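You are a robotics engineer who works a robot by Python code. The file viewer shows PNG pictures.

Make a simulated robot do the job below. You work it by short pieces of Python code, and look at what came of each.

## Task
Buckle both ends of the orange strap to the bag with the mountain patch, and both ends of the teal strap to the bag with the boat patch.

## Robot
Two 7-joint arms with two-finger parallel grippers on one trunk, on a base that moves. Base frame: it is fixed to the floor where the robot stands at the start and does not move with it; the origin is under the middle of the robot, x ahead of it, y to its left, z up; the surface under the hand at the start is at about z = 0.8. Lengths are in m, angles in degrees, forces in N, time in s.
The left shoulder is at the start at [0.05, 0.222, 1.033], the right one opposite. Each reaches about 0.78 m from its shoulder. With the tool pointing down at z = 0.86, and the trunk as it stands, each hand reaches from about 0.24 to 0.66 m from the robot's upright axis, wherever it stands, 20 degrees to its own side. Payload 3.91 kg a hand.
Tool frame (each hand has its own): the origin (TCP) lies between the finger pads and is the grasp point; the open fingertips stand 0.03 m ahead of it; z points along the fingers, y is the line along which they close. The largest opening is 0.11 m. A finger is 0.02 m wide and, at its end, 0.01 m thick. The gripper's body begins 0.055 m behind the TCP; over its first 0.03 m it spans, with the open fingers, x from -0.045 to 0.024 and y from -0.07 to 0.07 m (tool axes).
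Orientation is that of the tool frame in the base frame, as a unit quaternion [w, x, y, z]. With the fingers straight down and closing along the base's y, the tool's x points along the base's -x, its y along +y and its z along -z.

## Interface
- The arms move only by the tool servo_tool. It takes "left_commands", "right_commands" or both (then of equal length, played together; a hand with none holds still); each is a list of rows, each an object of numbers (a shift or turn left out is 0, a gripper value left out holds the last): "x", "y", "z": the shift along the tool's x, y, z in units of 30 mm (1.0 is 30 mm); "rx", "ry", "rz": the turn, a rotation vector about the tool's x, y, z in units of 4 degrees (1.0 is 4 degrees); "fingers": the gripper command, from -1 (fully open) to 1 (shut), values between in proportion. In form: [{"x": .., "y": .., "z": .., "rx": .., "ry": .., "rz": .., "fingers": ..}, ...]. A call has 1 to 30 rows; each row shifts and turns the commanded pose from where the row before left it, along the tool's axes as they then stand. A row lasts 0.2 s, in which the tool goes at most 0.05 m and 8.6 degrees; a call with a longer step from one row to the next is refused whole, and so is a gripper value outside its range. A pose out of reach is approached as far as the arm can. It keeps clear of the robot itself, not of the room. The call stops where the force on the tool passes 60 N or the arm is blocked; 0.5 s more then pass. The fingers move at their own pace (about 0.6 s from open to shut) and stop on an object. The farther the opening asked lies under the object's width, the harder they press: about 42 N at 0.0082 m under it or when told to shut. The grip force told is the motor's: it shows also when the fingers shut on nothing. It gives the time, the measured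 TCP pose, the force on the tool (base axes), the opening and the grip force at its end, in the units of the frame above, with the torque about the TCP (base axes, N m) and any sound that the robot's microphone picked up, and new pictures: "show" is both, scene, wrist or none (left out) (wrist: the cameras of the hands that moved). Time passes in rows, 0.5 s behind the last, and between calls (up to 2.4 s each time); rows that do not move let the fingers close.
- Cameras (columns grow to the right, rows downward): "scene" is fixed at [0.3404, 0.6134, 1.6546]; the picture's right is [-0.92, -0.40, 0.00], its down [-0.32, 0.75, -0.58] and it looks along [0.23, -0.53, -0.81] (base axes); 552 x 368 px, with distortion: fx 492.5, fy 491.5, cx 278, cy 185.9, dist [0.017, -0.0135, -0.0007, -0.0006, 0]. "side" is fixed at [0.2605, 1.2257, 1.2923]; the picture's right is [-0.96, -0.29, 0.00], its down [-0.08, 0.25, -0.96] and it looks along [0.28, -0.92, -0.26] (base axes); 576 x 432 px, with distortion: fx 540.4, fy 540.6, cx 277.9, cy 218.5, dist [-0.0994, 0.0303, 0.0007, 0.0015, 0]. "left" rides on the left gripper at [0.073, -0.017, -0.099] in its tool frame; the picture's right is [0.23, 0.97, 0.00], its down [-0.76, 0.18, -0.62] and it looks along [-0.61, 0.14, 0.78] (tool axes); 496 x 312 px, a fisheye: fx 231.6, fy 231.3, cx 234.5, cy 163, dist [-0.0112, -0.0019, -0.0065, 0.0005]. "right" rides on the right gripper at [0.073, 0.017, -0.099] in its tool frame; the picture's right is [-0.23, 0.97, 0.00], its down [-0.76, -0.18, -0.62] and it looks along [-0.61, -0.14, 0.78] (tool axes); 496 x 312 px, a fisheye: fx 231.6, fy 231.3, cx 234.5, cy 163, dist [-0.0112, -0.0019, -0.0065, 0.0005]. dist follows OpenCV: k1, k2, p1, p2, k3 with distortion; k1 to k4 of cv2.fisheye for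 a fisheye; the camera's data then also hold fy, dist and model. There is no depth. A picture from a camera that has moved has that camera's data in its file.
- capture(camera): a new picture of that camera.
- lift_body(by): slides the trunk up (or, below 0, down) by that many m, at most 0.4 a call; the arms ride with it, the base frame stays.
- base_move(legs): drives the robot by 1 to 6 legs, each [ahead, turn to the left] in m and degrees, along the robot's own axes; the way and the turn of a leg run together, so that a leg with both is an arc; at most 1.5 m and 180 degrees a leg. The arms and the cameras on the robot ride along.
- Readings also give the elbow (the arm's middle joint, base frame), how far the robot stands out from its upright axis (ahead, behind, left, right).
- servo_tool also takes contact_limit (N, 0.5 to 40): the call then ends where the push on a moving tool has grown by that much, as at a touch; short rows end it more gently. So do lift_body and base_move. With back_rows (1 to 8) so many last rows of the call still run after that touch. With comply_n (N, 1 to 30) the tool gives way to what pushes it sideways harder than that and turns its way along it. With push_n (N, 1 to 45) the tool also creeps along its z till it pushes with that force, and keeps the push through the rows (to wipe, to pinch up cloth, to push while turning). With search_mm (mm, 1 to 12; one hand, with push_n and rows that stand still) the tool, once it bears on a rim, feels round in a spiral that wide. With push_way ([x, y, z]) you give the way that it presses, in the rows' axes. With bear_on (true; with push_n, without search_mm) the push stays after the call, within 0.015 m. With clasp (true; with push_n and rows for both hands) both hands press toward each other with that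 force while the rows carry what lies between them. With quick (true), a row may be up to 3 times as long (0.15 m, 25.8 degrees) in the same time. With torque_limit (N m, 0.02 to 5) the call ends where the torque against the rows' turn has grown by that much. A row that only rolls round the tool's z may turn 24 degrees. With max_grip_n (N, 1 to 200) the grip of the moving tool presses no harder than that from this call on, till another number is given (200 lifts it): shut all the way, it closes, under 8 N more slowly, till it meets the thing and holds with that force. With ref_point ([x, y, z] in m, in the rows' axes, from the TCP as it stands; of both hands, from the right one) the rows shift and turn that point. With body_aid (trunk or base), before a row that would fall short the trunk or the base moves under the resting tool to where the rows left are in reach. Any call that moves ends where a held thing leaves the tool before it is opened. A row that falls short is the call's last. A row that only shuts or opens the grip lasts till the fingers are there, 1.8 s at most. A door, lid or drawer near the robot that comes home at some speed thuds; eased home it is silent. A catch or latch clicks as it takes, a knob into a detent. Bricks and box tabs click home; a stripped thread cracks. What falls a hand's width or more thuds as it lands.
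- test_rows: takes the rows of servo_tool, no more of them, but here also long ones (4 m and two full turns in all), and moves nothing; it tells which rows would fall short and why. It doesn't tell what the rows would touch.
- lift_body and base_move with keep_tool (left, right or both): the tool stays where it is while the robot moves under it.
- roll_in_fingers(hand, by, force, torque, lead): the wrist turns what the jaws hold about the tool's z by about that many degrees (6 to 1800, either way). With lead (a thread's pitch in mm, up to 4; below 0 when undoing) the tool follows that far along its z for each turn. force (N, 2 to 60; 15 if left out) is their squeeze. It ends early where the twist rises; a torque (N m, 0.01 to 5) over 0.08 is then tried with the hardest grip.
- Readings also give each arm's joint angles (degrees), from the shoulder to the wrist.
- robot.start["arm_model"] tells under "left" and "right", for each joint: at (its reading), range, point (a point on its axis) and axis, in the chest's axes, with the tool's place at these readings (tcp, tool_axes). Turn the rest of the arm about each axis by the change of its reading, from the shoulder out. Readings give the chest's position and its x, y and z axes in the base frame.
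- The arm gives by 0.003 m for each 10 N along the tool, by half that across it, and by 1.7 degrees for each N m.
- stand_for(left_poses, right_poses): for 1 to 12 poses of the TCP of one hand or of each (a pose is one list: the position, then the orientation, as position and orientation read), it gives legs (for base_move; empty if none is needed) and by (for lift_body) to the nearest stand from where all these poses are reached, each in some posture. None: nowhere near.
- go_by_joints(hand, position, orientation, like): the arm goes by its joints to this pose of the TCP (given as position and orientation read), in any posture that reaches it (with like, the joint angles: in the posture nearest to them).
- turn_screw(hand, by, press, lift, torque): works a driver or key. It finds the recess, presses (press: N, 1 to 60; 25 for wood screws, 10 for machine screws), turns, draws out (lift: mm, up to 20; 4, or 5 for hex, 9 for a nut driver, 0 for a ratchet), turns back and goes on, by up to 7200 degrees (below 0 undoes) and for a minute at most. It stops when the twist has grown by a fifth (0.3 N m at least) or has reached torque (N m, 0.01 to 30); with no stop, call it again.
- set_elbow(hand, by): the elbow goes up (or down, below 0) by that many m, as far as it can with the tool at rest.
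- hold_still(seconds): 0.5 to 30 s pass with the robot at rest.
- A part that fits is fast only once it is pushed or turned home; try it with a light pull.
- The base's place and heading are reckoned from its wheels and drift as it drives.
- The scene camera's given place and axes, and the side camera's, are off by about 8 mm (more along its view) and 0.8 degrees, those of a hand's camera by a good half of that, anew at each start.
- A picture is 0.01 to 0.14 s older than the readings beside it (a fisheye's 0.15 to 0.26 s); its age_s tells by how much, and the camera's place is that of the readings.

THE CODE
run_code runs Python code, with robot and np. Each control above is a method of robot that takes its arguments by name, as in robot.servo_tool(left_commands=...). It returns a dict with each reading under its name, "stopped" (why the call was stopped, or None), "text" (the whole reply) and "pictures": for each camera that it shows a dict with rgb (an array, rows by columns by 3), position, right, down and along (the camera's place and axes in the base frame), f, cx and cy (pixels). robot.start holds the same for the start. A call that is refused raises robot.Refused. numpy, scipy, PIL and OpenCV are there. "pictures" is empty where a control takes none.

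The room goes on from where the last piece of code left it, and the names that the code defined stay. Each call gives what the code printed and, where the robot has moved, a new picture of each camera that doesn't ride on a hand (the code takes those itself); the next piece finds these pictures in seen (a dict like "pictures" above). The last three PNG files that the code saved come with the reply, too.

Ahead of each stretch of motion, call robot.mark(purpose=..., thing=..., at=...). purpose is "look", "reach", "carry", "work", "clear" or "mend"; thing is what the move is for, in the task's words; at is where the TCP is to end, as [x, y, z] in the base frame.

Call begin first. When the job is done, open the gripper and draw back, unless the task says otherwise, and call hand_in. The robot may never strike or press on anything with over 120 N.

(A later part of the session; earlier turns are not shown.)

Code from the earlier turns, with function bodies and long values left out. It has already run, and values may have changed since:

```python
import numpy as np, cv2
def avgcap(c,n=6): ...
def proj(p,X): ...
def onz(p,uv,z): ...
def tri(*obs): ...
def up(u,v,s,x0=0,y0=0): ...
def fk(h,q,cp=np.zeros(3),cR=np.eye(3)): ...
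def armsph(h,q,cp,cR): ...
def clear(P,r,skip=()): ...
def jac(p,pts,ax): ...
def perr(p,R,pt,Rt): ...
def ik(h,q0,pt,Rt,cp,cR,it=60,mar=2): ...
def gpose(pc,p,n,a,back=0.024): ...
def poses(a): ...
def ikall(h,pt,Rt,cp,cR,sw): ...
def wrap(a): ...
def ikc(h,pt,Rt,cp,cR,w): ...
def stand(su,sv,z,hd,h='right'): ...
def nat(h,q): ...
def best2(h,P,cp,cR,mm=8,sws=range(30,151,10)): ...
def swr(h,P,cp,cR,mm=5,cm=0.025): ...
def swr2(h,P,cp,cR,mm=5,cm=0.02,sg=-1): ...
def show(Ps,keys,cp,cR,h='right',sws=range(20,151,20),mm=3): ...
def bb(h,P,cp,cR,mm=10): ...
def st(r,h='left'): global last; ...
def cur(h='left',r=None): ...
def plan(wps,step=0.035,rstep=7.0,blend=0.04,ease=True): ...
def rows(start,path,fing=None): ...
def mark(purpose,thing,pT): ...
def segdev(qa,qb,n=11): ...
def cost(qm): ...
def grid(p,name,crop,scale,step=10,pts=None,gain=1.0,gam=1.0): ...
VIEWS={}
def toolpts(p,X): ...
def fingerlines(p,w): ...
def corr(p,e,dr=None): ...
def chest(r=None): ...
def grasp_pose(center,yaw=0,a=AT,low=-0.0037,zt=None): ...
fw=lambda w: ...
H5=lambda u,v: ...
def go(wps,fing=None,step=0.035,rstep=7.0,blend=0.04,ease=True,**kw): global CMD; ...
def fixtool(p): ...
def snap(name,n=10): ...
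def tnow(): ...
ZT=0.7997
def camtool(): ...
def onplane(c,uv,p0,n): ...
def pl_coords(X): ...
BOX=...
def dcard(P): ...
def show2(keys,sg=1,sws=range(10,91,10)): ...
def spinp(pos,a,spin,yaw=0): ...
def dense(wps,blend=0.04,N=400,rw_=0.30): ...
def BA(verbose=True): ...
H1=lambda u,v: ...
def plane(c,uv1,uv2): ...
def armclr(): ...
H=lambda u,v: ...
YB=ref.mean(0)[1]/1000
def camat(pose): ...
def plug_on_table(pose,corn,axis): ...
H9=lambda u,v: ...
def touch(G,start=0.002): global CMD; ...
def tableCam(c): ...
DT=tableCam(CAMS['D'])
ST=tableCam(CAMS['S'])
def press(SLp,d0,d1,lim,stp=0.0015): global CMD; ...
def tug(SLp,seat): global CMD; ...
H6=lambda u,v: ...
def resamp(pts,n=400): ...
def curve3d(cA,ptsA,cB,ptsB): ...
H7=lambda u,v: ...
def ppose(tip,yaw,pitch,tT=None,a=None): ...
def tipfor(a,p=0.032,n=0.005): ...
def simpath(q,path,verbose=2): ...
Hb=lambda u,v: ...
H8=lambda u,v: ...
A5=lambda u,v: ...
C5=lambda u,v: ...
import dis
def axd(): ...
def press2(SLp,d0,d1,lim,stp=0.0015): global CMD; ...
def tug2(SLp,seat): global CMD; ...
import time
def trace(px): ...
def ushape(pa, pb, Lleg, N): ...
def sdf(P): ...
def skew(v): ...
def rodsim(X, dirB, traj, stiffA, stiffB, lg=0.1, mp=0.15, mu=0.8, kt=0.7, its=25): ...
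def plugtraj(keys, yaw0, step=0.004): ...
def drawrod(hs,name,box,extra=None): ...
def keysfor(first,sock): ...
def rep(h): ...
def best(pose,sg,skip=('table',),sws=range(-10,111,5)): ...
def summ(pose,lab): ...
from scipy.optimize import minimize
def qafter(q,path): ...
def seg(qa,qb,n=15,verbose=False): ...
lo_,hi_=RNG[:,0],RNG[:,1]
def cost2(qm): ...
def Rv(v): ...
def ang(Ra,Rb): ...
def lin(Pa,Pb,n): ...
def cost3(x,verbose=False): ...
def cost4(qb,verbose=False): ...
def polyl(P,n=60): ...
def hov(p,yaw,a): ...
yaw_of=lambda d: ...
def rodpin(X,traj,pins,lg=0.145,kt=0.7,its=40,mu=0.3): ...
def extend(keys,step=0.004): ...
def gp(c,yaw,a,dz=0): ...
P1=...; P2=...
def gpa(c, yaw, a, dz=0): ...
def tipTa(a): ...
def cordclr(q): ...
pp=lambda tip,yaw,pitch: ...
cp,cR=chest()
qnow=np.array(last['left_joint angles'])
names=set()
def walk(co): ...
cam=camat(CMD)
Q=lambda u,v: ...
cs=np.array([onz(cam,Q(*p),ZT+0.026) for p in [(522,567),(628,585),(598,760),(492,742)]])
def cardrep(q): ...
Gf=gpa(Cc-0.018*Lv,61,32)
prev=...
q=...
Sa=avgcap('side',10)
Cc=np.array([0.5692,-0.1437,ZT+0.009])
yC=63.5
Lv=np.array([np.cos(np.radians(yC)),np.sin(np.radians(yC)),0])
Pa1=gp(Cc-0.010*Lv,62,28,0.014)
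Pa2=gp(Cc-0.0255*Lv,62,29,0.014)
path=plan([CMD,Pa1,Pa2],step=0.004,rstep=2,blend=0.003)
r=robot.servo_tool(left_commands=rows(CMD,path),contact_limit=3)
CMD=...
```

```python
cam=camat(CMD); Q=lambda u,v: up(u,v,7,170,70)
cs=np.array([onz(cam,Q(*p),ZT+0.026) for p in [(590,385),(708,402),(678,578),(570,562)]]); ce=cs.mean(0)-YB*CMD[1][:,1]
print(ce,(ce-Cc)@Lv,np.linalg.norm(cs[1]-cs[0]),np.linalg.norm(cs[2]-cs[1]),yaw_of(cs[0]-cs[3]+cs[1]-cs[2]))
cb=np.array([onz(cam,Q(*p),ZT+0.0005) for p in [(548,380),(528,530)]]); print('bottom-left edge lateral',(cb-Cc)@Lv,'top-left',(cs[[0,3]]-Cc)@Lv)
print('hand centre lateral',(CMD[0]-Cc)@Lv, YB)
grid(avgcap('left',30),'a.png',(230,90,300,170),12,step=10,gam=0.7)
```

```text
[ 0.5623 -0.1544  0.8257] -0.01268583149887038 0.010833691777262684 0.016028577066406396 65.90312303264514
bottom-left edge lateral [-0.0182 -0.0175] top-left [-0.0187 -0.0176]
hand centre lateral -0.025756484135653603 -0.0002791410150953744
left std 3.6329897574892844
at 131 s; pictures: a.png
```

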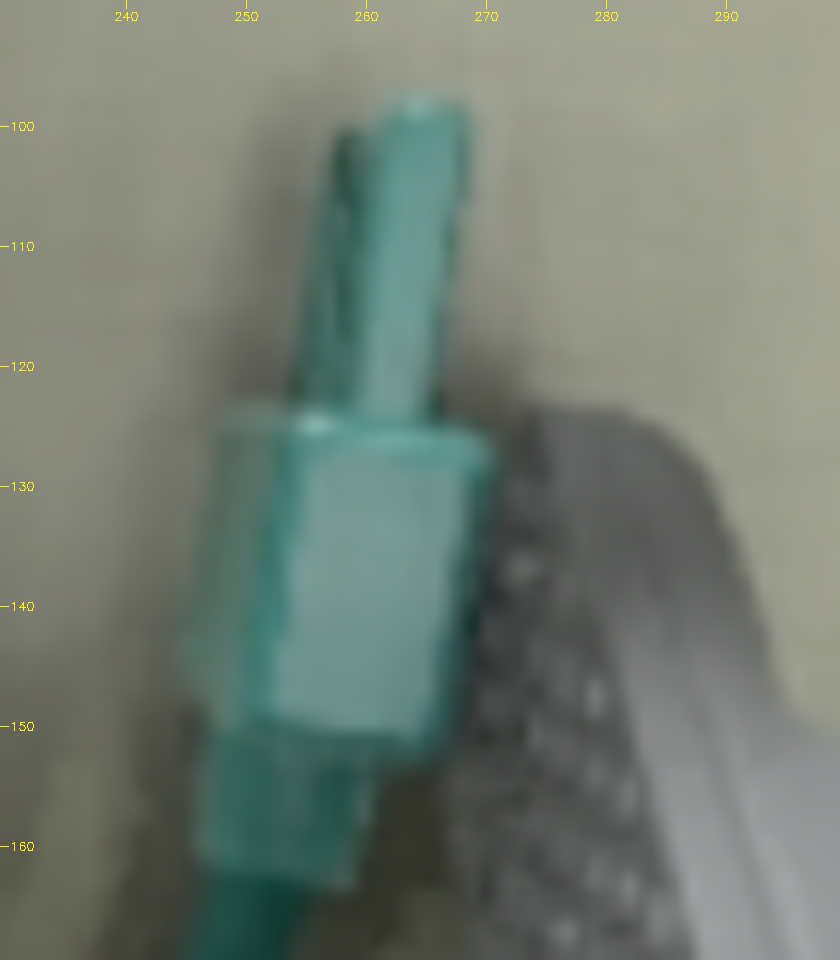

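```python
Pa3=gp(Cc-0.0385*Lv,62,29,0.0215)
path=lin(CMD,Pa3,5)
mark('work','second end of the teal strap',Pa3[0])
r=robot.servo_tool(left_commands=rows(CMD,path),contact_limit=3); st(r)
if not r['stopped']: CMD=path[-1]
snap('t3tip2'); grid(VIEWS['t3tip2'],'a.png',(170,70,320,200),7,step=10)
```

```text
t 132.4 stopped None
 pos(T) [ 0.5605 -0.1825  0.8531] F(T) [ 0.9  0.3 -0.5] tq [ 0.    0.01 -0.03] w 0.038 g 0.1
 q [82.5, 62.9, -122.2, 119.7, 97.9, -63.4, 73.2] elbow(T) [ 0.7407 -0.0056  1.1713] chest(T) [ 0.2381 -0.1351  1.204 ] base [0.2555, -0.0909, -42.8]
  > left joints allow a turn about the tool's z of: [240.0, -100.0]
  > stops so far: 1
left std 4.500379145468351
t3tip2 tool(T) [ 0.5605 -0.1822  0.8528] vs cmd [ 0.2 -0.5  0.4  0.  -0.2  0.1]
at 132 s; pictures: scene, side, a.png
```

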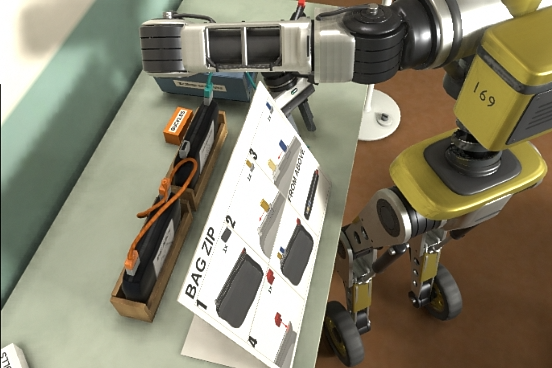

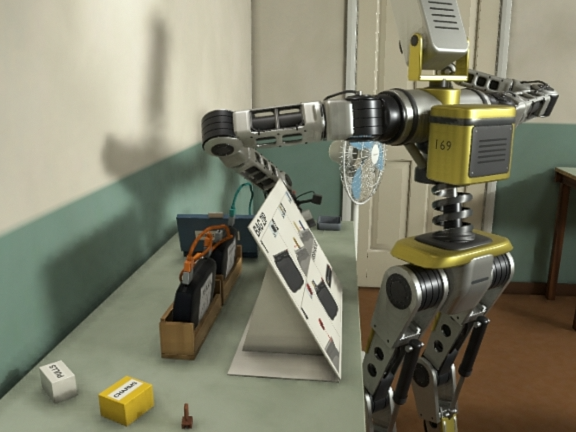

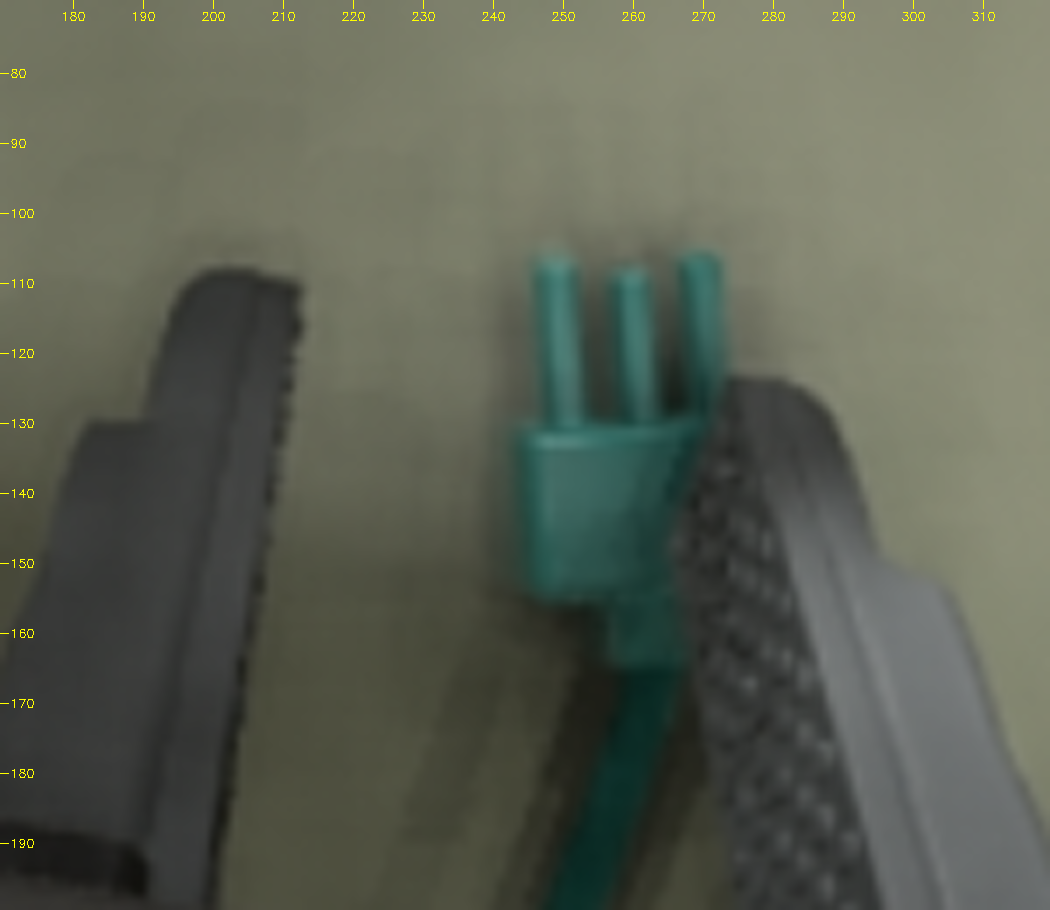

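```python
cam=camat(CMD); cp,cR=chest(); qnow=np.array(last['left_joint angles'])
tl0=onz(cam,Q(556,258),ZT+0.0065); tr0=onz(cam,Q(702,254),ZT+0.0065); te=onz(cam,Q(650,668),ZT+0.007)
fl=onz(cam,Q(524,424),ZT+0.0098); rl=onz(cam,Q(530,590),ZT+0.0098)
tm=(tl0+tr0)/2; print(tm,te,np.linalg.norm(tr0-tl0),np.linalg.norm((tm-te)[:2]),'yaw',yaw_of(tm-te),yaw_of(fl-rl),yaw_of(tr0-tl0)+90, yaw_of(tl0-onz(cam,Q(570,420),ZT+0.0065)))
yF=yaw_of(tm-te); Df=np.array([-np.sin(np.radians(yF)),np.cos(np.radians(yF)),0]); Lf=np.array([Df[1],-Df[0],0])
c1_=tm-0.0275*Df; c2_=(fl+rl)/2+0.013*Lf; print(c1_,c2_,np.linalg.norm(fl-rl))
Cf=(c1_+c2_)/2-YB*CMD[1][:,1]
for yw in (65,70,yF):
  for a in (30,33):
    Gf=gpa(Cf,yw,a); q=qnow
    for p,R in lin(CMD,Gf,4): q,e=ik('left',q,p,R,cp,cR)
    print(round(yw),a,np.round(q),'%.3f %s'%clear(*armsph('left',q,cp,cR),skip=('table',)),cardrep(q)[0],cordclr(q))
```

```text
[ 0.5366 -0.1551  0.8062] [ 0.5794 -0.1651  0.8067] 0.015727488112276686 0.04398522655609146 yaw 76.85925730295298 75.88425553547191 76.55713923825286 78.64799094716642
[ 0.5634 -0.1614  0.8062] [ 0.5616 -0.1608  0.8095] 0.01717001644112911
65 30 [  80.   65. -123.  116.   98.  -61.   69.] 0.021 B2 (13, [0.696, -0.109, 1.074], 0.046, 0.035) (np.float64(0.0076815611660219565), array([ 0.73, -0.17,  1.02]))
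65 33 [  79.   65. -123.  114.  103.  -62.   66.] 0.013 B2 (13, [0.701, -0.113, 1.07], 0.046, 0.041) (np.float64(-0.0008457826305371535), array([ 0.73, -0.17,  1.02]))
70 30 [  80.   67. -123.  117.   99.  -59.   72.] 0.018 B2 (13, [0.697, -0.099, 1.074], 0.046, 0.033) (np.float64(0.006918412398222815), array([ 0.73, -0.16,  1.02]))
70 33 [  79.   67. -123.  114.  103.  -60.   68.] 0.010 B2 (13, [0.702, -0.103, 1.07], 0.046, 0.039) (np.float64(-0.001738542931280257), array([ 0.73, -0.16,  1.02]))
77 30 [  79.   70. -123.  117.   99.  -56.   76.] 0.016 B2 (14, [0.691, -0.111, 1.055], 0.046, 0.032) (np.float64(0.007110451727275556), array([ 0.73, -0.17,  1.02]))
77 33 [  78.   69. -123.  115.  104.  -57.   72.] 0.007 B2 (13, [0.703, -0.089, 1.071], 0.046, 0.037) (np.float64(-0.0007543924220460643), array([ 0.73, -0.17,  1.02]))
at 132 s; pictures: none, as the robot has not moved
```

```python
AA=31; yG=70; Cf=np.array([0.5627,-0.161,ZT])
Gf=gpa(Cf,yG,AA)
path=plan([CMD,gpa(Cf,yG,AA,0.0145),gpa(Cf,yG,AA,0.002)],step=0.005,rstep=2.5,blend=0.003,ease=False)+[gpa(Cf,yG,AA,0.002-0.001*k) for k in range(1,8)]
print(len(path))
mark('reach','second end of the teal strap',Gf[0])
r=robot.servo_tool(left_commands=rows(CMD,path),contact_limit=2.5); st(r)
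CMD=(Gf[0]-[0,0,0.0008],Gf[1]); print(CMD[0])
armclr()
snap('t3touch'); grid(VIEWS['t3touch'],'a.png',(170,70,320,200),7,step=10)
Sa=avgcap('side',10); grid(Sa,'b.png',(200,140,330,250),8,step=20)
```

```text
15
t 135.7 stopped stopped in row 13 (left hand): the force on the tool changed by as much as was asked; the commanded pose now lies on the row's line, as far along as the tool got
 pos(T) [ 0.5782 -0.1662  0.8319] F(T) [-0.1 -0.4  0.9] tq [ 0.02 -0.02  0.  ] w 0.038 g 0.0
 q [78.7, 67.2, -122.4, 115.5, 100.1, -59.7, 70.5] elbow(T) [0.7341 0.0216 1.168 ] chest(T) [ 0.2381 -0.1352  1.2039] base [0.2555, -0.0909, -42.8]
  > left joints allow a turn about the tool's z of: [240.0, -100.0]
  > stops so far: 1
  > stopped in row 13 (left hand): the force on the tool changed by as much as was asked; the commanded pose now lies on the row's line, as far along as the tool got
[ 0.5769 -0.1662  0.8308]
 clearance arm (np.float64(0.014352429201745918), 'B2') hand (np.float64(0.02238453501680345), 'toolbox')
left std 3.7129952085329805
t3touch tool(T) [ 0.5753 -0.1674  0.8308] vs cmd [ 1.6  1.3 -0.1 -0.   0.   0.1]
side std 0.7072984093557426
at 136 s; pictures: scene, side, a.png, b.png
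```

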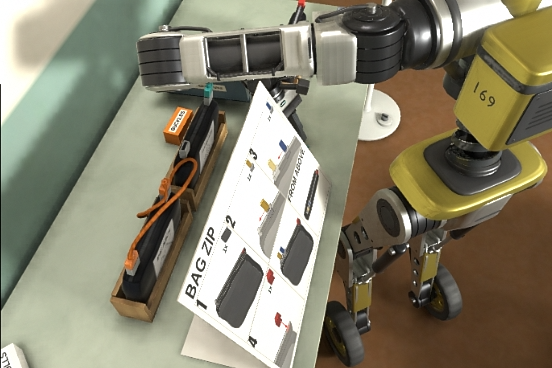

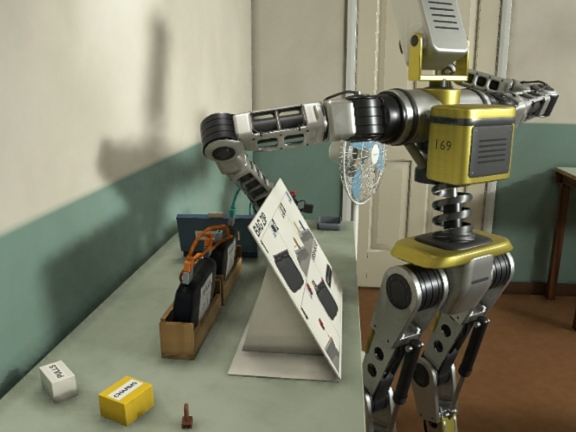

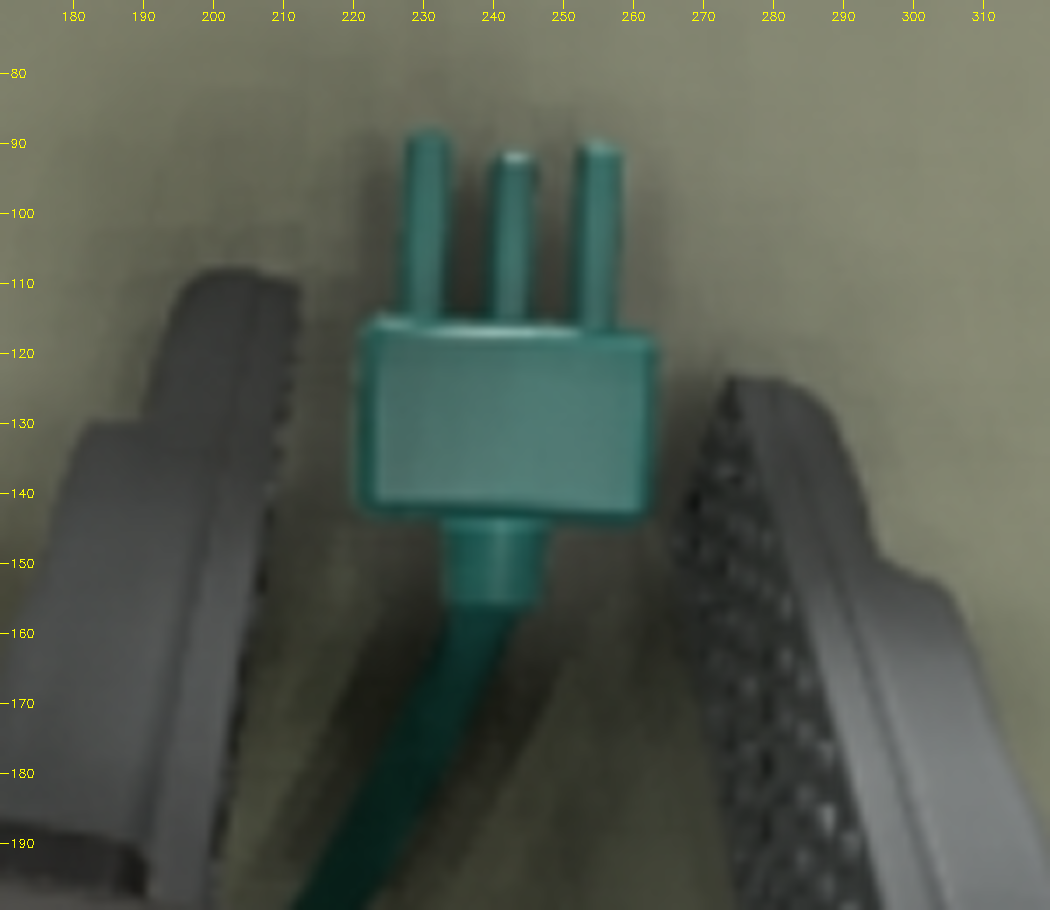

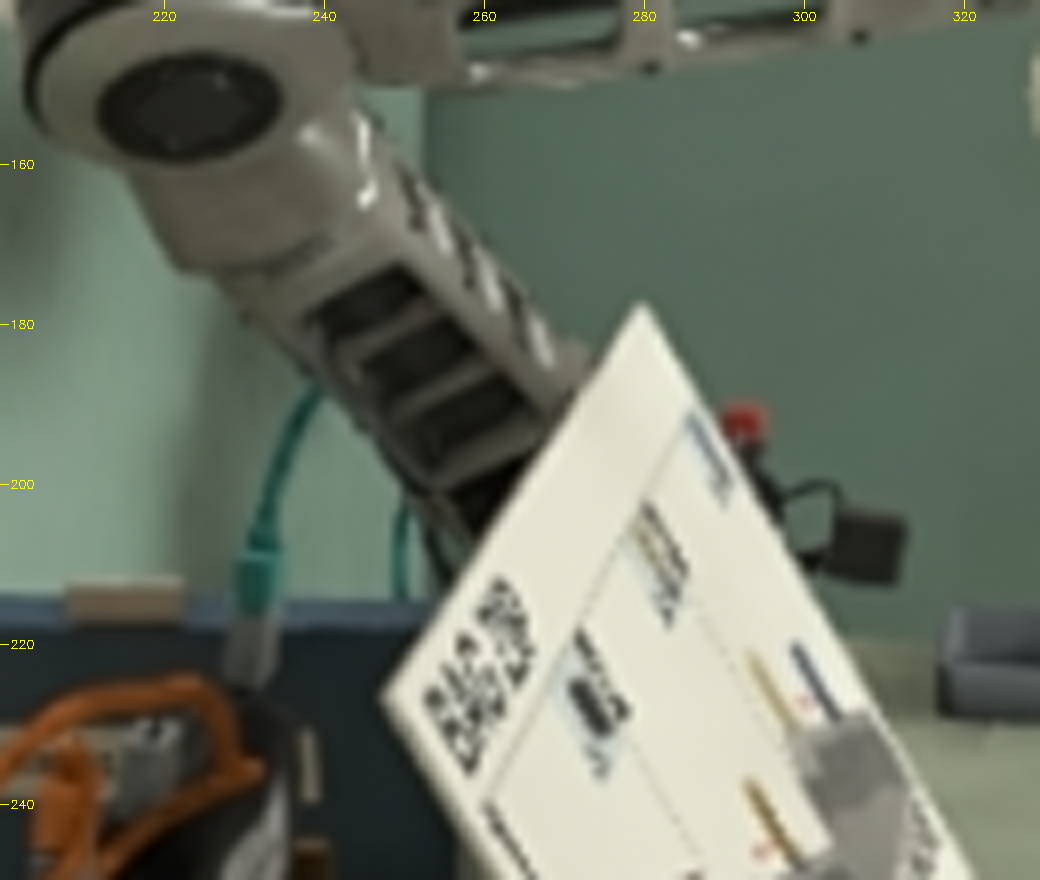

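```python
ce,yw=plug_on_table(CMD,[Q(367,318),Q(659,340),Q(648,520),Q(358,508)],[Q(515,135),Q(495,605)])
Dg=np.array([-np.sin(np.radians(yG)),np.cos(np.radians(yG)),0]); Lg=np.array([Dg[1],-Dg[0],0])
print('along',(ce-Cf)@Dg,'lateral',(ce-Cf)@Lg)
if abs((ce-Cf)@Dg)<0.0015:
    r=robot.servo_tool(left_commands=[{'fingers':1.0}]); st(r)
    snap('t3grip'); grid(VIEWS['t3grip'],'a.png',(190,75,290,165),10,step=10)
```

```text
centre [ 0.5628 -0.1602  0.8095] w 0.026115769741601756 yaw 78.19380947631201 78.88480144898023
along 0.00017848259618657118 lateral 0.0007733629676099207
t 136.6 stopped None
 pos(T) [ 0.5783 -0.1661  0.8324] F(T) [0.5 0.2 0.5] tq [ 0.01  0.05 -0.03] w 0.0256 g 41.6
 q [78.7, 67.2, -122.4, 115.5, 100.2, -59.8, 70.5] elbow(T) [0.7341 0.0216 1.168 ] chest(T) [ 0.2381 -0.1351  1.204 ] base [0.2555, -0.0909, -42.8]
  > left joints allow a turn about the tool's z of: [240.0, -100.0]
  > stops so far: 1
left std 5.851029030797108
t3grip tool(T) [ 0.5753 -0.1673  0.8312] vs cmd [ 1.6  1.2 -0.5 -0.1 -0.   0.1]
at 137 s; pictures: scene, side, a.png
```

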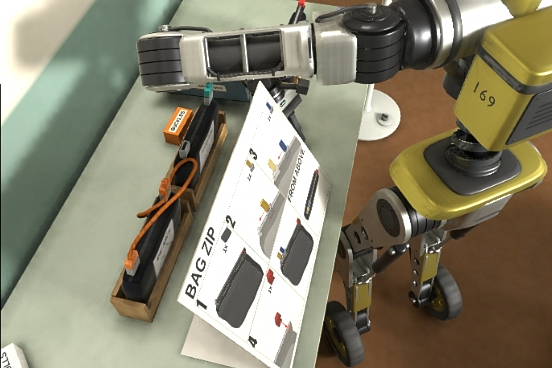

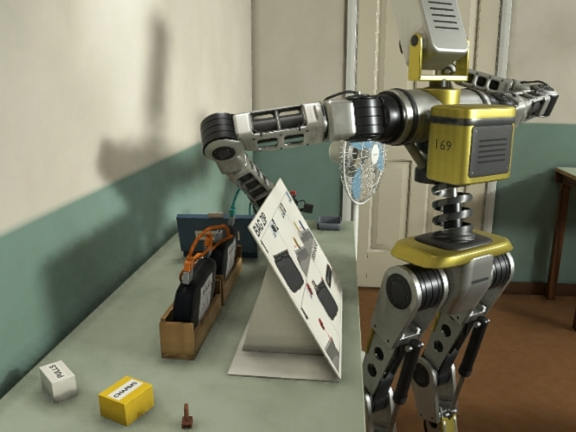

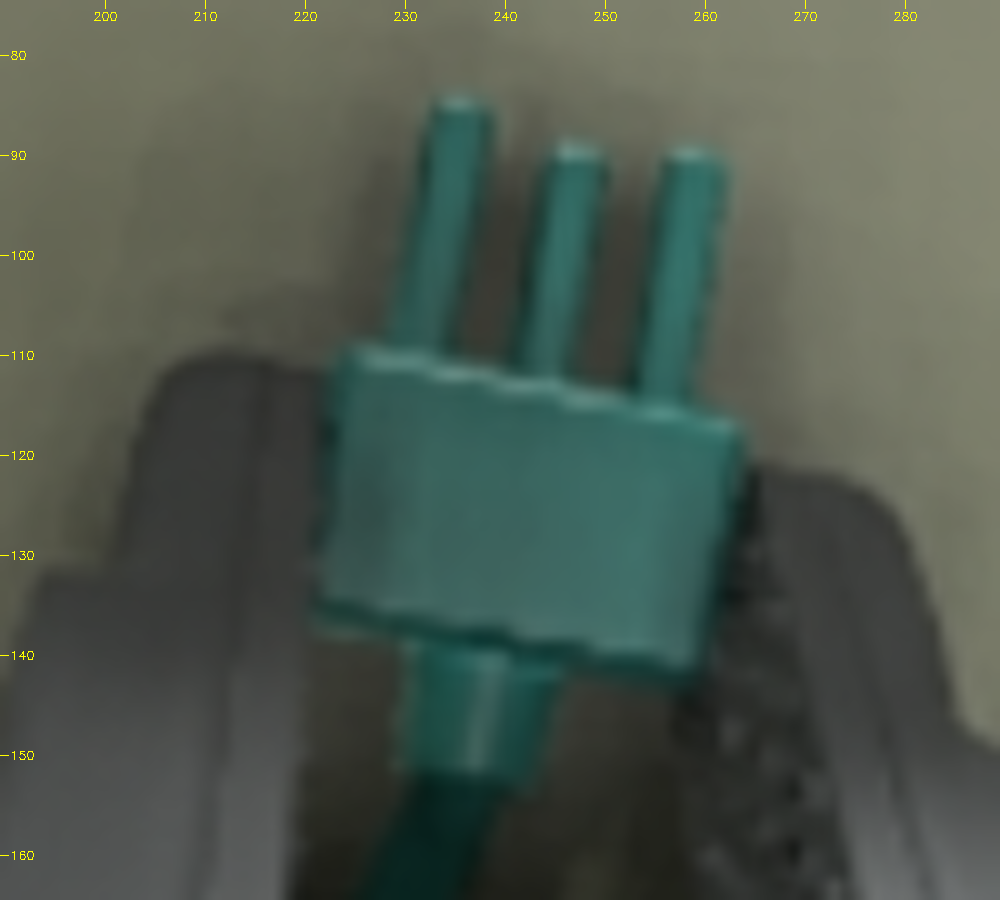

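```python
cp,cR=chest(); qnow=np.array(last['left_joint angles'])
cam=camat(CMD); Q=lambda u,v: up(u,v,10,190,75)
ce,yw=plug_on_table(CMD,[Q(343,340),Q(750,422),Q(700,680),Q(315,615)],[Q(576,122),Q(462,782)])
tipw=onz(cam,Q(576,122),ZT+0.0052); print(tipw,(tipw-ce)@Dg,(tipw-ce)@Lg)
tA=CMD[1].T@(tipw-CMD[0]); print(tA,tipTa(31)); tA[1]=-0.0004
pp=lambda tip,yaw,pitch: ppose(tip,yaw,pitch,tT=tA,a=AA)
tipF=CMD[0]+CMD[1]@tA; print(pp(tipF,yG,0)[0],CMD[0],ang(pp(tipF,yG,0)[1],CMD[1]))
# the left socket now
Sa=avgcap('side',10); Da=avgcap('scene',10)
grid(Sa,'a.png',(195,205,245,255),18,step=5); grid(Da,'b.png',(160,125,220,185),15,step=5)
```

```text
centre [ 0.5605 -0.1598  0.8095] w 0.02522151765080115 yaw 71.18224961402447 71.51325837202538
[ 0.5355 -0.1525  0.8049] 0.025914637627132423 -0.0016515421467763118
[ 0.024  -0.0013  0.0446] [0.0239 0.     0.0445]
[ 0.5769 -0.1662  0.8308] [ 0.5769 -0.1662  0.8308] 0.0
side std 0.7077425409505987
scene std 0.7245109240735532
at 137 s; pictures: a.png, b.png
```

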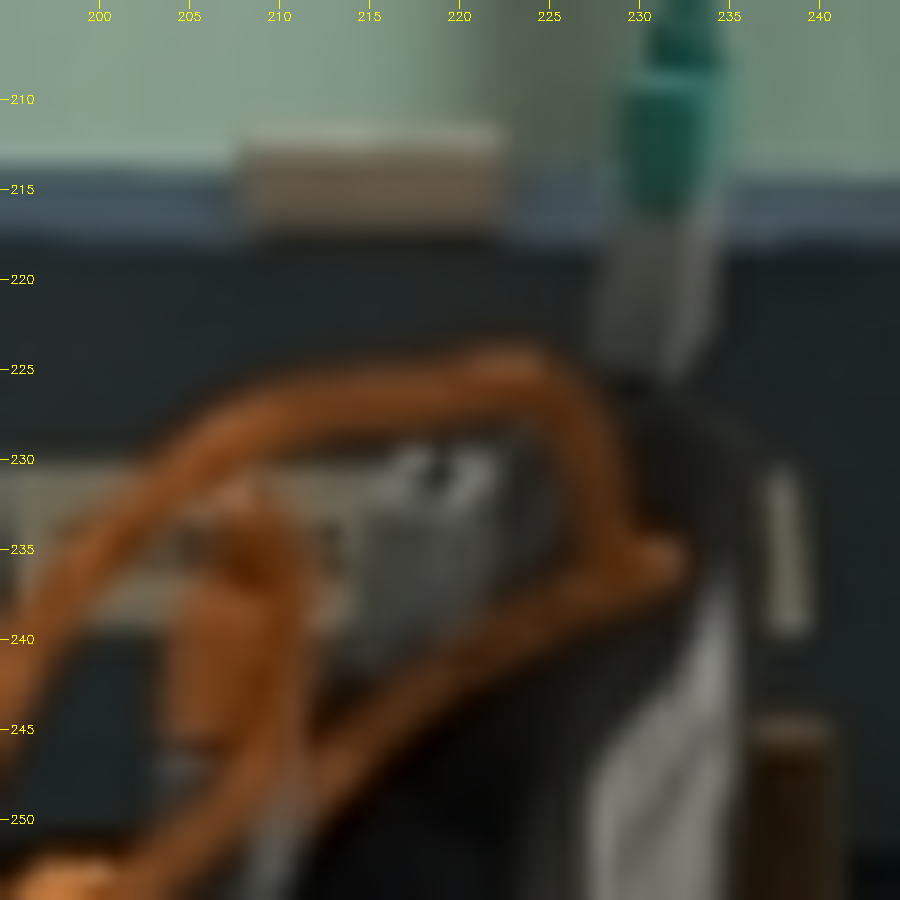

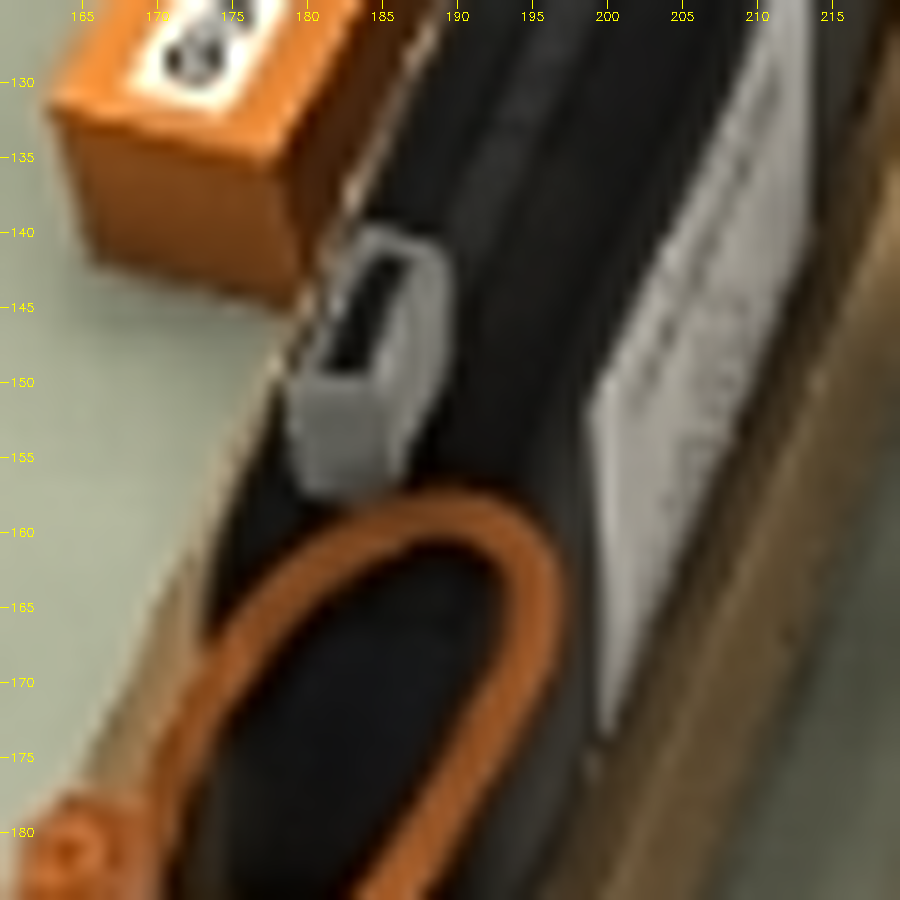

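```python
B1n=tri((DT,up(437,475,18,195,205)),(ST,up(367,313,15,160,125))); print(B1n)
S1=np.array([B1n[0][0]-0.001,B1n[0][1]-0.002,0.9565])
YAWI=-90; PITCH=85.5
BOX['orange']=([0.70,0.045,0.92],[0.77,0.27,0.99]); BOX['B2']=([0.735,-0.149,0.92],[0.752,-0.117,0.995])
ARC=polyl([[0.742,-0.134,0.984],[0.731,-0.156,1.019],[0.719,-0.228,1.02],[0.717,-0.273,0.992]],15)
endk=[(S1-0.016*axd(),-90,85.5),(S1+0.025*axd(),-90,85.5)]
def carry(x):
    W=x.reshape(-1,5)
    return [(tipF,yG,0),(tipF+[-0.002,0,0.02],yG,0)]+[(w[:3]/1000,w[3],w[4]) for w in W]+endk
def costc(x,verbose=False,q0=None):
    K=carry(x); q=qnow.copy() if q0 is None else q0.copy(); c=0; prev=None
    for ka,kb in zip(K[:-1],K[1:]):
        c+=np.linalg.norm(kb[0]-ka[0])*2+0.002*abs(kb[1]-ka[1])+0.002*abs(kb[2]-ka[2])
        for s in (1/3,2/3,1):
            tip=ka[0]*(1-s)+kb[0]*s; p,R=pp(tip,ka[1]*(1-s)+kb[1]*s,ka[2]*(1-s)+kb[2]*s)
            qn,e=ik('left',q,p,R,cp,cR,it=12,mar=1); c+=0.002*np.linalg.norm(qn-q); q=qn
            P_,r_=armsph('left',q,cp,cR); cl=clear(P_,r_,skip=('table',))
            m=np.minimum(q-lo_,hi_-q).min()
            pc=clear(np.array([tip,tip*0.5+p*0.5,p]),np.array([0.014,0.025,0.025]),skip=('table','B1','orange'))
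            c+=8*max(0,0.055-cl[0])+0.02*max(0,7-m)+8*max(0,0.03-pc[0])+50*np.linalg.norm(fk('left',q,cp,cR)[0]-p)
            if verbose: print(np.round(tip,3),np.round(q),'m %.0f'%m,'%.3f %s'%cl,'plug %.3f %s'%pc,'elbz %.3f'%fk('left',q,cp,cR)[2][3][2])
    return c
x0=np.array([[545,-160,870,50,10],[615,-175,940,-5,25],[685,-135,985,-50,48],[730,-45,990,-82,76]],float).ravel()
t0=time.time(); print(costc(x0,True),time.time()-t0)
```

```text
(array([0.7461, 0.014 , 0.956 ]), [np.float64(0.3), np.float64(0.3)])
[ 0.535 -0.152  0.812] [  79.   68. -122.  117.  100.  -61.   71.] m 25 0.022 B2 plug 0.076 card elbz 1.170
[ 0.535 -0.152  0.818] [  80.   69. -122.  118.  100.  -61.   72.] m 25 0.026 B2 plug 0.074 card elbz 1.173
[ 0.534 -0.152  0.825] [  81.   69. -122.  119.  101.  -62.   72.] m 25 0.029 B2 plug 0.072 card elbz 1.175
[ 0.538 -0.154  0.84 ] [  84.   68. -121.  122.   97.  -66.   73.] m 22 0.038 card plug 0.072 card elbz 1.182
[ 0.541 -0.157  0.855] [  88.   67. -120.  126.   95.  -70.   73.] m 18 0.039 bag3 plug 0.073 card elbz 1.188
[ 0.545 -0.16   0.87 ] [  90.   66. -119.  129.   93.  -73.   72.] m 15 0.043 bag3 plug 0.074 card elbz 1.195
[ 0.568 -0.165  0.893] [  95.   64. -117.  132.   91.  -79.   60.] m 12 0.041 bag3 plug 0.075 bag3 elbz 1.208
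[ 0.592 -0.17   0.917] [ 100.   66. -116.  135.   89.  -83.   44.] m 9 0.061 card plug 0.066 bag3 elbz 1.219
[ 0.615 -0.175  0.94 ] [ 104.   70. -114.  138.   88.  -85.   24.] m 6 0.041 card plug 0.066 bag3 elbz 1.225
[ 0.638 -0.162  0.955] [ 108.   84. -112.  141.   88.  -84.   -1.] m 3 0.030 card plug 0.067 toolbox elbz 1.211
[ 0.662 -0.148  0.97 ] [ 111.   97. -109.  139.   94.  -85.  -31.] m 5 0.036 card plug 0.053 B2 elbz 1.191
[ 0.685 -0.135  0.985] [ 113.  103. -107.  130.  104.  -89.  -59.] m 14 0.046 card plug 0.031 B2 elbz 1.179
[ 0.7   -0.105  0.987] [ 114.  108. -107.  120.  113.  -95.  -82.] m 20 0.043 card plug 0.016 B2 elbz 1.169
[ 0.715 -0.075  0.988] [ 113.  107. -109.  107.  120. -104. -102.] m 11 0.046 card plug 0.025 B2 elbz 1.172
[ 0.73  -0.045  0.99 ] [ 112.  101. -113.   93.  124. -114. -119.] m 1 0.062 card plug 0.050 B2 elbz 1.182
[ 0.735 -0.026  0.984] [  90.   99.  -98.   87.  127. -114. -128.] m 1 0.080 orange plug 0.045 bagB elbz 1.201
[ 0.739 -0.007  0.978] [  56.   98.  -73.   82.  130. -114. -138.] m 1 0.067 wall plug 0.039 bagB elbz 1.221
[0.744 0.012 0.972] [  18.   98.  -44.   77.  133. -114. -148.] m 1 0.053 wall plug 0.033 bagB elbz 1.237
[0.745 0.012 0.959] [  17.   97.  -45.   75.  132. -113. -149.] m 2 0.052 wall plug 0.020 bagB elbz 1.228
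[0.746 0.012 0.945] [  17.   95.  -45.   74.  130. -113. -149.] m 2 0.051 wall plug 0.006 bagB elbz 1.219
[0.747 0.012 0.932] [  17.   93.  -45.   73.  129. -112. -150.] m 3 0.046 orange plug -0.007 bagB elbz 1.209
5.84806433370636 0.03956723213195801
at 137 s; pictures: none, as the robot has not moved
```

```python
def sweep(P,q0,sws):
    q=q0; out=[]
    for w in sws:
        sols=[s for s in ikc('left',*P,cp,cR,w) if s[0][5]<0]
        if not sols: print('  ',w,'none'); continue
        s=min(sols,key=lambda s:np.linalg.norm(s[0]-q)); q=s[0]
        print('  ',w,np.round(q),'m %.0f'%s[1],'elb',np.round(fk('left',q,cp,cR)[2][3],3),'%.3f %s'%clear(*armsph('left',q,cp,cR),skip=('table',)))
for k,q0 in [(([0.615,-0.175,0.94],-5,25),[104,70,-114,138,88,-85,24]),(([0.685,-0.135,0.985],-50,48),[113,103,-107,130,104,-89,-59]),(([0.705,-0.06,0.985],-75,62),[113,107,-109,107,120,-104,-102]),(([0.725,-0.01,0.98],-85,72),[113,107,-109,107,120,-104,-102]),((S1-0.016*axd(),-90,85.5),[56,98,-73,82,130,-114,-138])]:
    print(k); sweep(pp(*k),np.array(q0,float),range(90,29,-10))
```

```text
([0.615, -0.175, 0.94], -5, 25)
   90 [ 80.  72. -88. 138.  85. -93.  24.] m 6 elb [0.732 0.038 1.186] 0.041 card
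   80 [ 108.   70. -118.  138.   88.  -84.   24.] m 6 elb [0.734 0.031 1.232] 0.041 card
   70 [ 126.   64. -138.  138.   92.  -74.   24.] m 6 elb [0.729 0.019 1.276] 0.041 card
   60 [-44. 124.  28. 138.  95. -65.  24.] m 6 elb [0.718 0.001 1.317] 0.041 card
   50 [-37. 132.  20. 138.  99. -55.  22.] m 6 elb [ 0.702 -0.02   1.355] 0.041 card
   40 [-34. 141.  13. 138. 104. -46.  20.] m 6 elb [ 0.68  -0.046  1.387] 0.041 card
   30 none
([0.685, -0.135, 0.985], -50, 48)
   90 [ 85. 103. -83. 130. 107. -82. -61.] m 14 elb [0.652 0.174 1.211] 0.046 card
   80 [ 51. 106. -54. 130. 112. -74. -64.] m 14 elb [0.649 0.171 1.255] 0.046 card
   70 [ 31. 112. -40. 130. 117. -65. -68.] m 14 elb [0.645 0.16  1.298] 0.046 card
   60 [ 19. 119. -33. 130. 123. -57. -73.] m 14 elb [0.639 0.142 1.339] 0.046 card
   50 [ 10. 127. -31. 130. 131. -50. -80.] m 14 elb [0.631 0.118 1.376] 0.046 card
   40 [  3. 135. -30. 130. 142. -44. -89.] m 12 elb [0.622 0.087 1.407] 0.046 card
   30 [  -3.  143.  -31.  130.  154.  -39. -101.] m 4 elb [0.613 0.052 1.433] 0.046 card
([0.705, -0.06, 0.985], -75, 62)
   90 [  92.  109.  -92.  113.  119.  -99. -106.] m 16 elb [0.628 0.196 1.201] 0.074 card
   80 [  67.  110.  -75.  113.  124.  -92. -110.] m 23 elb [0.628 0.192 1.242] 0.088 B2
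   70 [  46.  113.  -61.  113.  129.  -85. -115.] m 30 elb [0.629 0.182 1.281] 0.088 B2
   60 [  30.  118.  -52.  113.  136.  -79. -121.] m 28 elb [0.63  0.164 1.318] 0.088 B2
   50 [  18.  123.  -47.  113.  143.  -73. -128.] m 21 elb [0.631 0.141 1.351] 0.087 B2
   40 [   7.  129.  -45.  113.  150.  -68. -135.] m 14 elb [0.632 0.112 1.38 ] 0.087 B2
   30 [  -1.  135.  -44.  113.  159.  -65. -144.] m 5 elb [0.633 0.079 1.403] 0.087 B2
([0.725, -0.01, 0.98], -85, 72)
   90 [ 100.  106. -103.   97.  119. -113. -125.] m 2 elb [0.639 0.186 1.188] 0.062 card
   80 [  74.  106.  -84.   97.  124. -107. -129.] m 8 elb [0.642 0.183 1.224] 0.075 orange
   70 [  49.  108.  -67.   97.  130. -101. -134.] m 14 elb [0.645 0.174 1.258] 0.075 orange
   60 [  29.  111.  -55.   97.  135.  -95. -139.] m 20 elb [0.649 0.159 1.291] 0.075 orange
   50 [  15.  116.  -49.   97.  142.  -90. -145.] m 22 elb [0.654 0.139 1.32 ] 0.075 orange
   40 [   3.  121.  -46.   97.  148.  -86. -151.] m 16 elb [0.658 0.114 1.345] 0.075 orange
   30 [  -6.  126.  -44.   97.  156.  -82. -158.] m 8 elb [0.662 0.085 1.366] 0.075 orange
(array([0.7438, 0.012 , 0.9725]), -90, 85.5)
   90 none
   80 none
   70 none
   60 [   8.  100.  -38.   77.  135. -112. -150.] m 3 elb [0.686 0.13  1.247] 0.053 wall
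   50 [  -7.  105.  -31.   77.  141. -108. -155.] m 7 elb [0.692 0.114 1.27 ] 0.053 wall
   40 [ -17.  111.  -29.   77.  148. -104. -160.] m 11 elb [0.697 0.094 1.291] 0.053 wall
   30 [ -25.  116.  -30.   77.  154. -101. -166.] m 6 elb [0.702 0.071 1.307] 0.053 wall
at 137 s; pictures: none, as the robot has not moved
```

```python
endk=[(np.array([0.688,-0.14,0.995]),-55,46)]
x0=np.array([[545,-160,865,50,8],[600,-180,925,5,18],[650,-175,965,-35,30]],float).ravel()
t0=time.time()
o=minimize(costc,x0,method='Nelder-Mead',options=dict(maxfev=1600,xatol=0.5,fatol=1e-3,adaptive=True,initial_simplex=np.vstack([x0,x0+np.eye(len(x0))*10])))
print(o.fun,time.time()-t0); xs=o.x; print(np.round(xs.reshape(-1,5))); costc(xs,True)
Pmid=pp(*endk[0])
for w in (70,60,50):
    q=min([s[0] for s in ikc('left',*Pmid,cp,cR,w) if s[0][5]<0],key=lambda q:abs(q[0]-20))
    print('swivel',w,np.round(fk('left',q,cp,cR)[2][3],3))
    out=simpath(q,plan([Pmid,pp([0.70,-0.065,0.995],-78,62),pp([0.73,-0.005,0.985],-88,79),pp(S1-0.016*axd(),-90,85.5),pp(S1+0.025*axd(),-90,85.5)],step=0.02,rstep=5),3)
```

```text
2.0549339550357955 34.882244348526
[[ 590. -150.  926.   41.   15.]
 [ 638. -165.  941.   26.   15.]
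 [ 658. -172.  959.   22.   18.]]
[ 0.535 -0.152  0.812] [  79.   68. -122.  117.  100.  -61.   71.] m 25 0.022 B2 plug 0.076 card elbz 1.170
[ 0.535 -0.152  0.818] [  80.   69. -122.  118.  100.  -61.   72.] m 25 0.026 B2 plug 0.074 card elbz 1.173
[ 0.534 -0.152  0.825] [  81.   69. -122.  119.  101.  -62.   72.] m 25 0.029 B2 plug 0.072 card elbz 1.175
[ 0.552 -0.151  0.859] [  88.   71. -120.  124.   97.  -71.   71.] m 20 0.043 toolbox plug 0.071 card elbz 1.190
[ 0.571 -0.151  0.892] [  94.   72. -118.  128.   96.  -78.   66.] m 16 0.055 bag3 plug 0.070 card elbz 1.202
[ 0.59  -0.15   0.926] [ 100.   75. -115.  132.   95.  -85.   60.] m 12 0.068 B2 plug 0.070 card elbz 1.212
[ 0.606 -0.155  0.931] [ 101.   73. -114.  130.   96.  -87.   54.] m 14 0.062 B2 plug 0.062 toolbox elbz 1.215
[ 0.622 -0.16   0.936] [ 101.   72. -114.  127.   97.  -88.   47.] m 17 0.059 B2 plug 0.052 toolbox elbz 1.218
[ 0.638 -0.165  0.941] [ 102.   71. -113.  124.   97.  -90.   41.] m 20 0.061 B2 plug 0.044 toolbox elbz 1.221
[ 0.645 -0.167  0.947] [ 103.   71. -113.  124.   97.  -91.   39.] m 20 0.065 B2 plug 0.044 toolbox elbz 1.222
[ 0.651 -0.169  0.953] [ 104.   71. -112.  123.   97.  -91.   37.] m 21 0.069 B2 plug 0.043 toolbox elbz 1.224
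[ 0.658 -0.172  0.959] [ 105.   72. -111.  123.   97.  -92.   35.] m 21 0.074 card plug 0.043 toolbox elbz 1.225
[ 0.668 -0.161  0.971] [ 108.   81. -109.  133.   92.  -91.   10.] m 11 0.056 card plug 0.048 B2 elbz 1.218
[ 0.678 -0.151  0.983] [ 111.   93. -107.  136.   94.  -88.  -24.] m 8 0.055 card plug 0.039 B2 elbz 1.200
[ 0.688 -0.14   0.995] [ 113.  100. -105.  130.  105.  -91.  -61.] m 14 0.057 card plug 0.032 B2 elbz 1.187
swivel 70 [0.651 0.151 1.304]
0 [ 0.681 -0.14   1.044] [ 27. 113. -35. 129. 120. -68. -75.] err 0.0000 hand 0.058 card arm 0.150 card cord 0.076 elb [0.647 0.154 1.306]
3 [ 0.693 -0.097  1.045] [  33.  116.  -46.  121.  129.  -75. -102.] err 0.0000 hand 0.076 card arm 0.155 card cord 0.080 elb [0.632 0.167 1.309]
6 [ 0.712 -0.053  1.043] [  34.  114.  -53.  109.  134.  -87. -124.] err 0.0000 hand 0.093 B2 arm 0.150 card cord 0.096 elb [0.638 0.167 1.298]
9 [ 0.745 -0.01   1.031] [  31.  105.  -54.   90.  135. -104. -139.] err 0.0000 hand 0.075 orange arm 0.090 wall cord 0.123 elb [0.664 0.153 1.263]
12 [0.769 0.012 0.987] [  28.   94.  -55.   74.  129. -113. -149.] err 0.0000 hand 0.050 orange arm 0.051 wall cord 0.125 elb [0.688 0.133 1.212]
13 [0.769 0.012 0.977] [  28.   92.  -55.   73.  128. -113. -149.] err 0.0000 hand 0.046 orange arm 0.050 wall cord 0.123 elb [0.69  0.131 1.206]
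swivel 60 [0.642 0.134 1.344]
0 [ 0.681 -0.14   1.044] [ 17. 120. -30. 129. 125. -61. -80.] err 0.0000 hand 0.058 card arm 0.150 card cord 0.076 elb [0.64  0.139 1.342]
3 [ 0.693 -0.097  1.045] [  26.  119.  -43.  121.  133.  -71. -105.] err 0.0000 hand 0.076 card arm 0.162 card cord 0.080 elb [0.63  0.157 1.33 ]
6 [ 0.712 -0.053  1.043] [  28.  116.  -50.  109.  137.  -85. -126.] err 0.0000 hand 0.093 B2 arm 0.152 wall cord 0.096 elb [0.638 0.16  1.313]
9 [ 0.745 -0.01   1.031] [  24.  107.  -50.   90.  136. -103. -141.] err 0.0000 hand 0.075 orange arm 0.090 wall cord 0.123 elb [0.666 0.148 1.273]
12 [0.769 0.012 0.987] [  21.   94.  -48.   74.  130. -113. -149.] err 0.0000 hand 0.050 orange arm 0.051 wall cord 0.125 elb [0.689 0.132 1.214]
13 [0.769 0.012 0.977] [  21.   93.  -48.   73.  129. -112. -150.] err 0.0000 hand 0.046 orange arm 0.050 wall cord 0.123 elb [0.69  0.13  1.208]
swivel 50 [0.632 0.11  1.381]
0 [ 0.681 -0.14   1.044] [ 10. 127. -28. 129. 132. -55. -86.] err 0.0000 hand 0.058 card arm 0.150 card cord 0.076 elb [0.632 0.117 1.375]
3 [ 0.693 -0.097  1.045] [  19.  123.  -40.  121.  137.  -68. -109.] err 0.0000 hand 0.076 card arm 0.164 card cord 0.080 elb [0.628 0.144 1.351]
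6 [ 0.712 -0.053  1.043] [  22.  118.  -47.  109.  140.  -82. -129.] err 0.0000 hand 0.093 B2 arm 0.153 wall cord 0.096 elb [0.638 0.15  1.329]
9 [ 0.745 -0.01   1.031] [  17.  108.  -46.   90.  139. -101. -143.] err 0.0000 hand 0.075 orange arm 0.090 wall cord 0.123 elb [0.667 0.142 1.285]
12 [0.769 0.012 0.987] [  13.   95.  -42.   74.  130. -112. -150.] err 0.0000 hand 0.050 orange arm 0.051 wall cord 0.125 elb [0.69  0.13  1.218]
13 [0.769 0.012 0.977] [  13.   93.  -42.   73.  129. -112. -150.] err 0.0000 hand 0.046 orange arm 0.050 wall cord 0.123 elb [0.691 0.129 1.21 ]
at 137 s; pictures: none, as the robot has not moved
```

```python
endk=[(np.array([0.69,-0.135,0.998]),-58,46)]
xs=np.array([[575,-155,897,45,12],[632,-174,945,12,18],[670,-170,975,-24,30]],float).ravel()
costc(xs,True)
K=carry(xs)
lift=[pp(tipF+[-0.1*dz,0,dz],yG,0) for dz in (0.003,0.009,0.019)]
path=lift+plan([lift[-1]]+[pp(*k) for k in K[2:]],step=0.022,rstep=6.5); print(len(path))
rw=rows(CMD,path); t_=robot.test_rows(left_commands=rw); print(t_['text'][:300])
```

```text
[ 0.535 -0.152  0.812] [  79.   68. -122.  117.  100.  -61.   71.] m 25 0.022 B2 plug 0.076 card elbz 1.170
[ 0.535 -0.152  0.818] [  80.   69. -122.  118.  100.  -61.   72.] m 25 0.026 B2 plug 0.074 card elbz 1.173
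[ 0.534 -0.152  0.825] [  81.   69. -122.  119.  101.  -62.   72.] m 25 0.029 B2 plug 0.072 card elbz 1.175
[ 0.548 -0.153  0.849] [  86.   69. -120.  122.   98.  -69.   71.] m 22 0.039 toolbox plug 0.073 card elbz 1.186
[ 0.561 -0.154  0.873] [  91.   70. -119.  126.   96.  -75.   68.] m 18 0.044 bag3 plug 0.074 card elbz 1.196
[ 0.575 -0.155  0.897] [  95.   70. -117.  129.   95.  -80.   64.] m 15 0.053 bag3 plug 0.075 card elbz 1.205
[ 0.594 -0.161  0.913] [  98.   69. -116.  129.   95.  -84.   54.] m 15 0.054 bag3 plug 0.063 toolbox elbz 1.212
[ 0.613 -0.168  0.929] [ 100.   68. -114.  128.   95.  -87.   44.] m 16 0.063 bag3 plug 0.056 toolbox elbz 1.219
[ 0.632 -0.174  0.945] [ 103.   68. -113.  128.   95.  -90.   33.] m 16 0.064 card plug 0.051 toolbox elbz 1.225
[ 0.645 -0.173  0.955] [ 105.   71. -111.  131.   92.  -90.   21.] m 13 0.055 card plug 0.052 toolbox elbz 1.226
[ 0.657 -0.171  0.965] [ 107.   76. -110.  134.   91.  -90.    7.] m 10 0.057 card plug 0.055 toolbox elbz 1.223
[ 0.67  -0.17   0.975] [ 109.   82. -109.  134.   92.  -89.   -9.] m 10 0.071 card plug 0.052 B2 elbz 1.218
[ 0.677 -0.158  0.983] [ 111.   90. -107.  135.   94.  -89.  -27.] m 9 0.060 card plug 0.042 B2 elbz 1.205
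[ 0.683 -0.147  0.99 ] [ 112.   97. -106.  133.   99.  -90.  -46.] m 11 0.051 card plug 0.036 B2 elbz 1.193
[ 0.69  -0.135  0.998] [ 113.  101. -105.  129.  106.  -93.  -65.] m 15 0.059 card plug 0.031 B2 elbz 1.186
25
every row is in reach
at 137 s; pictures: scene, side
```

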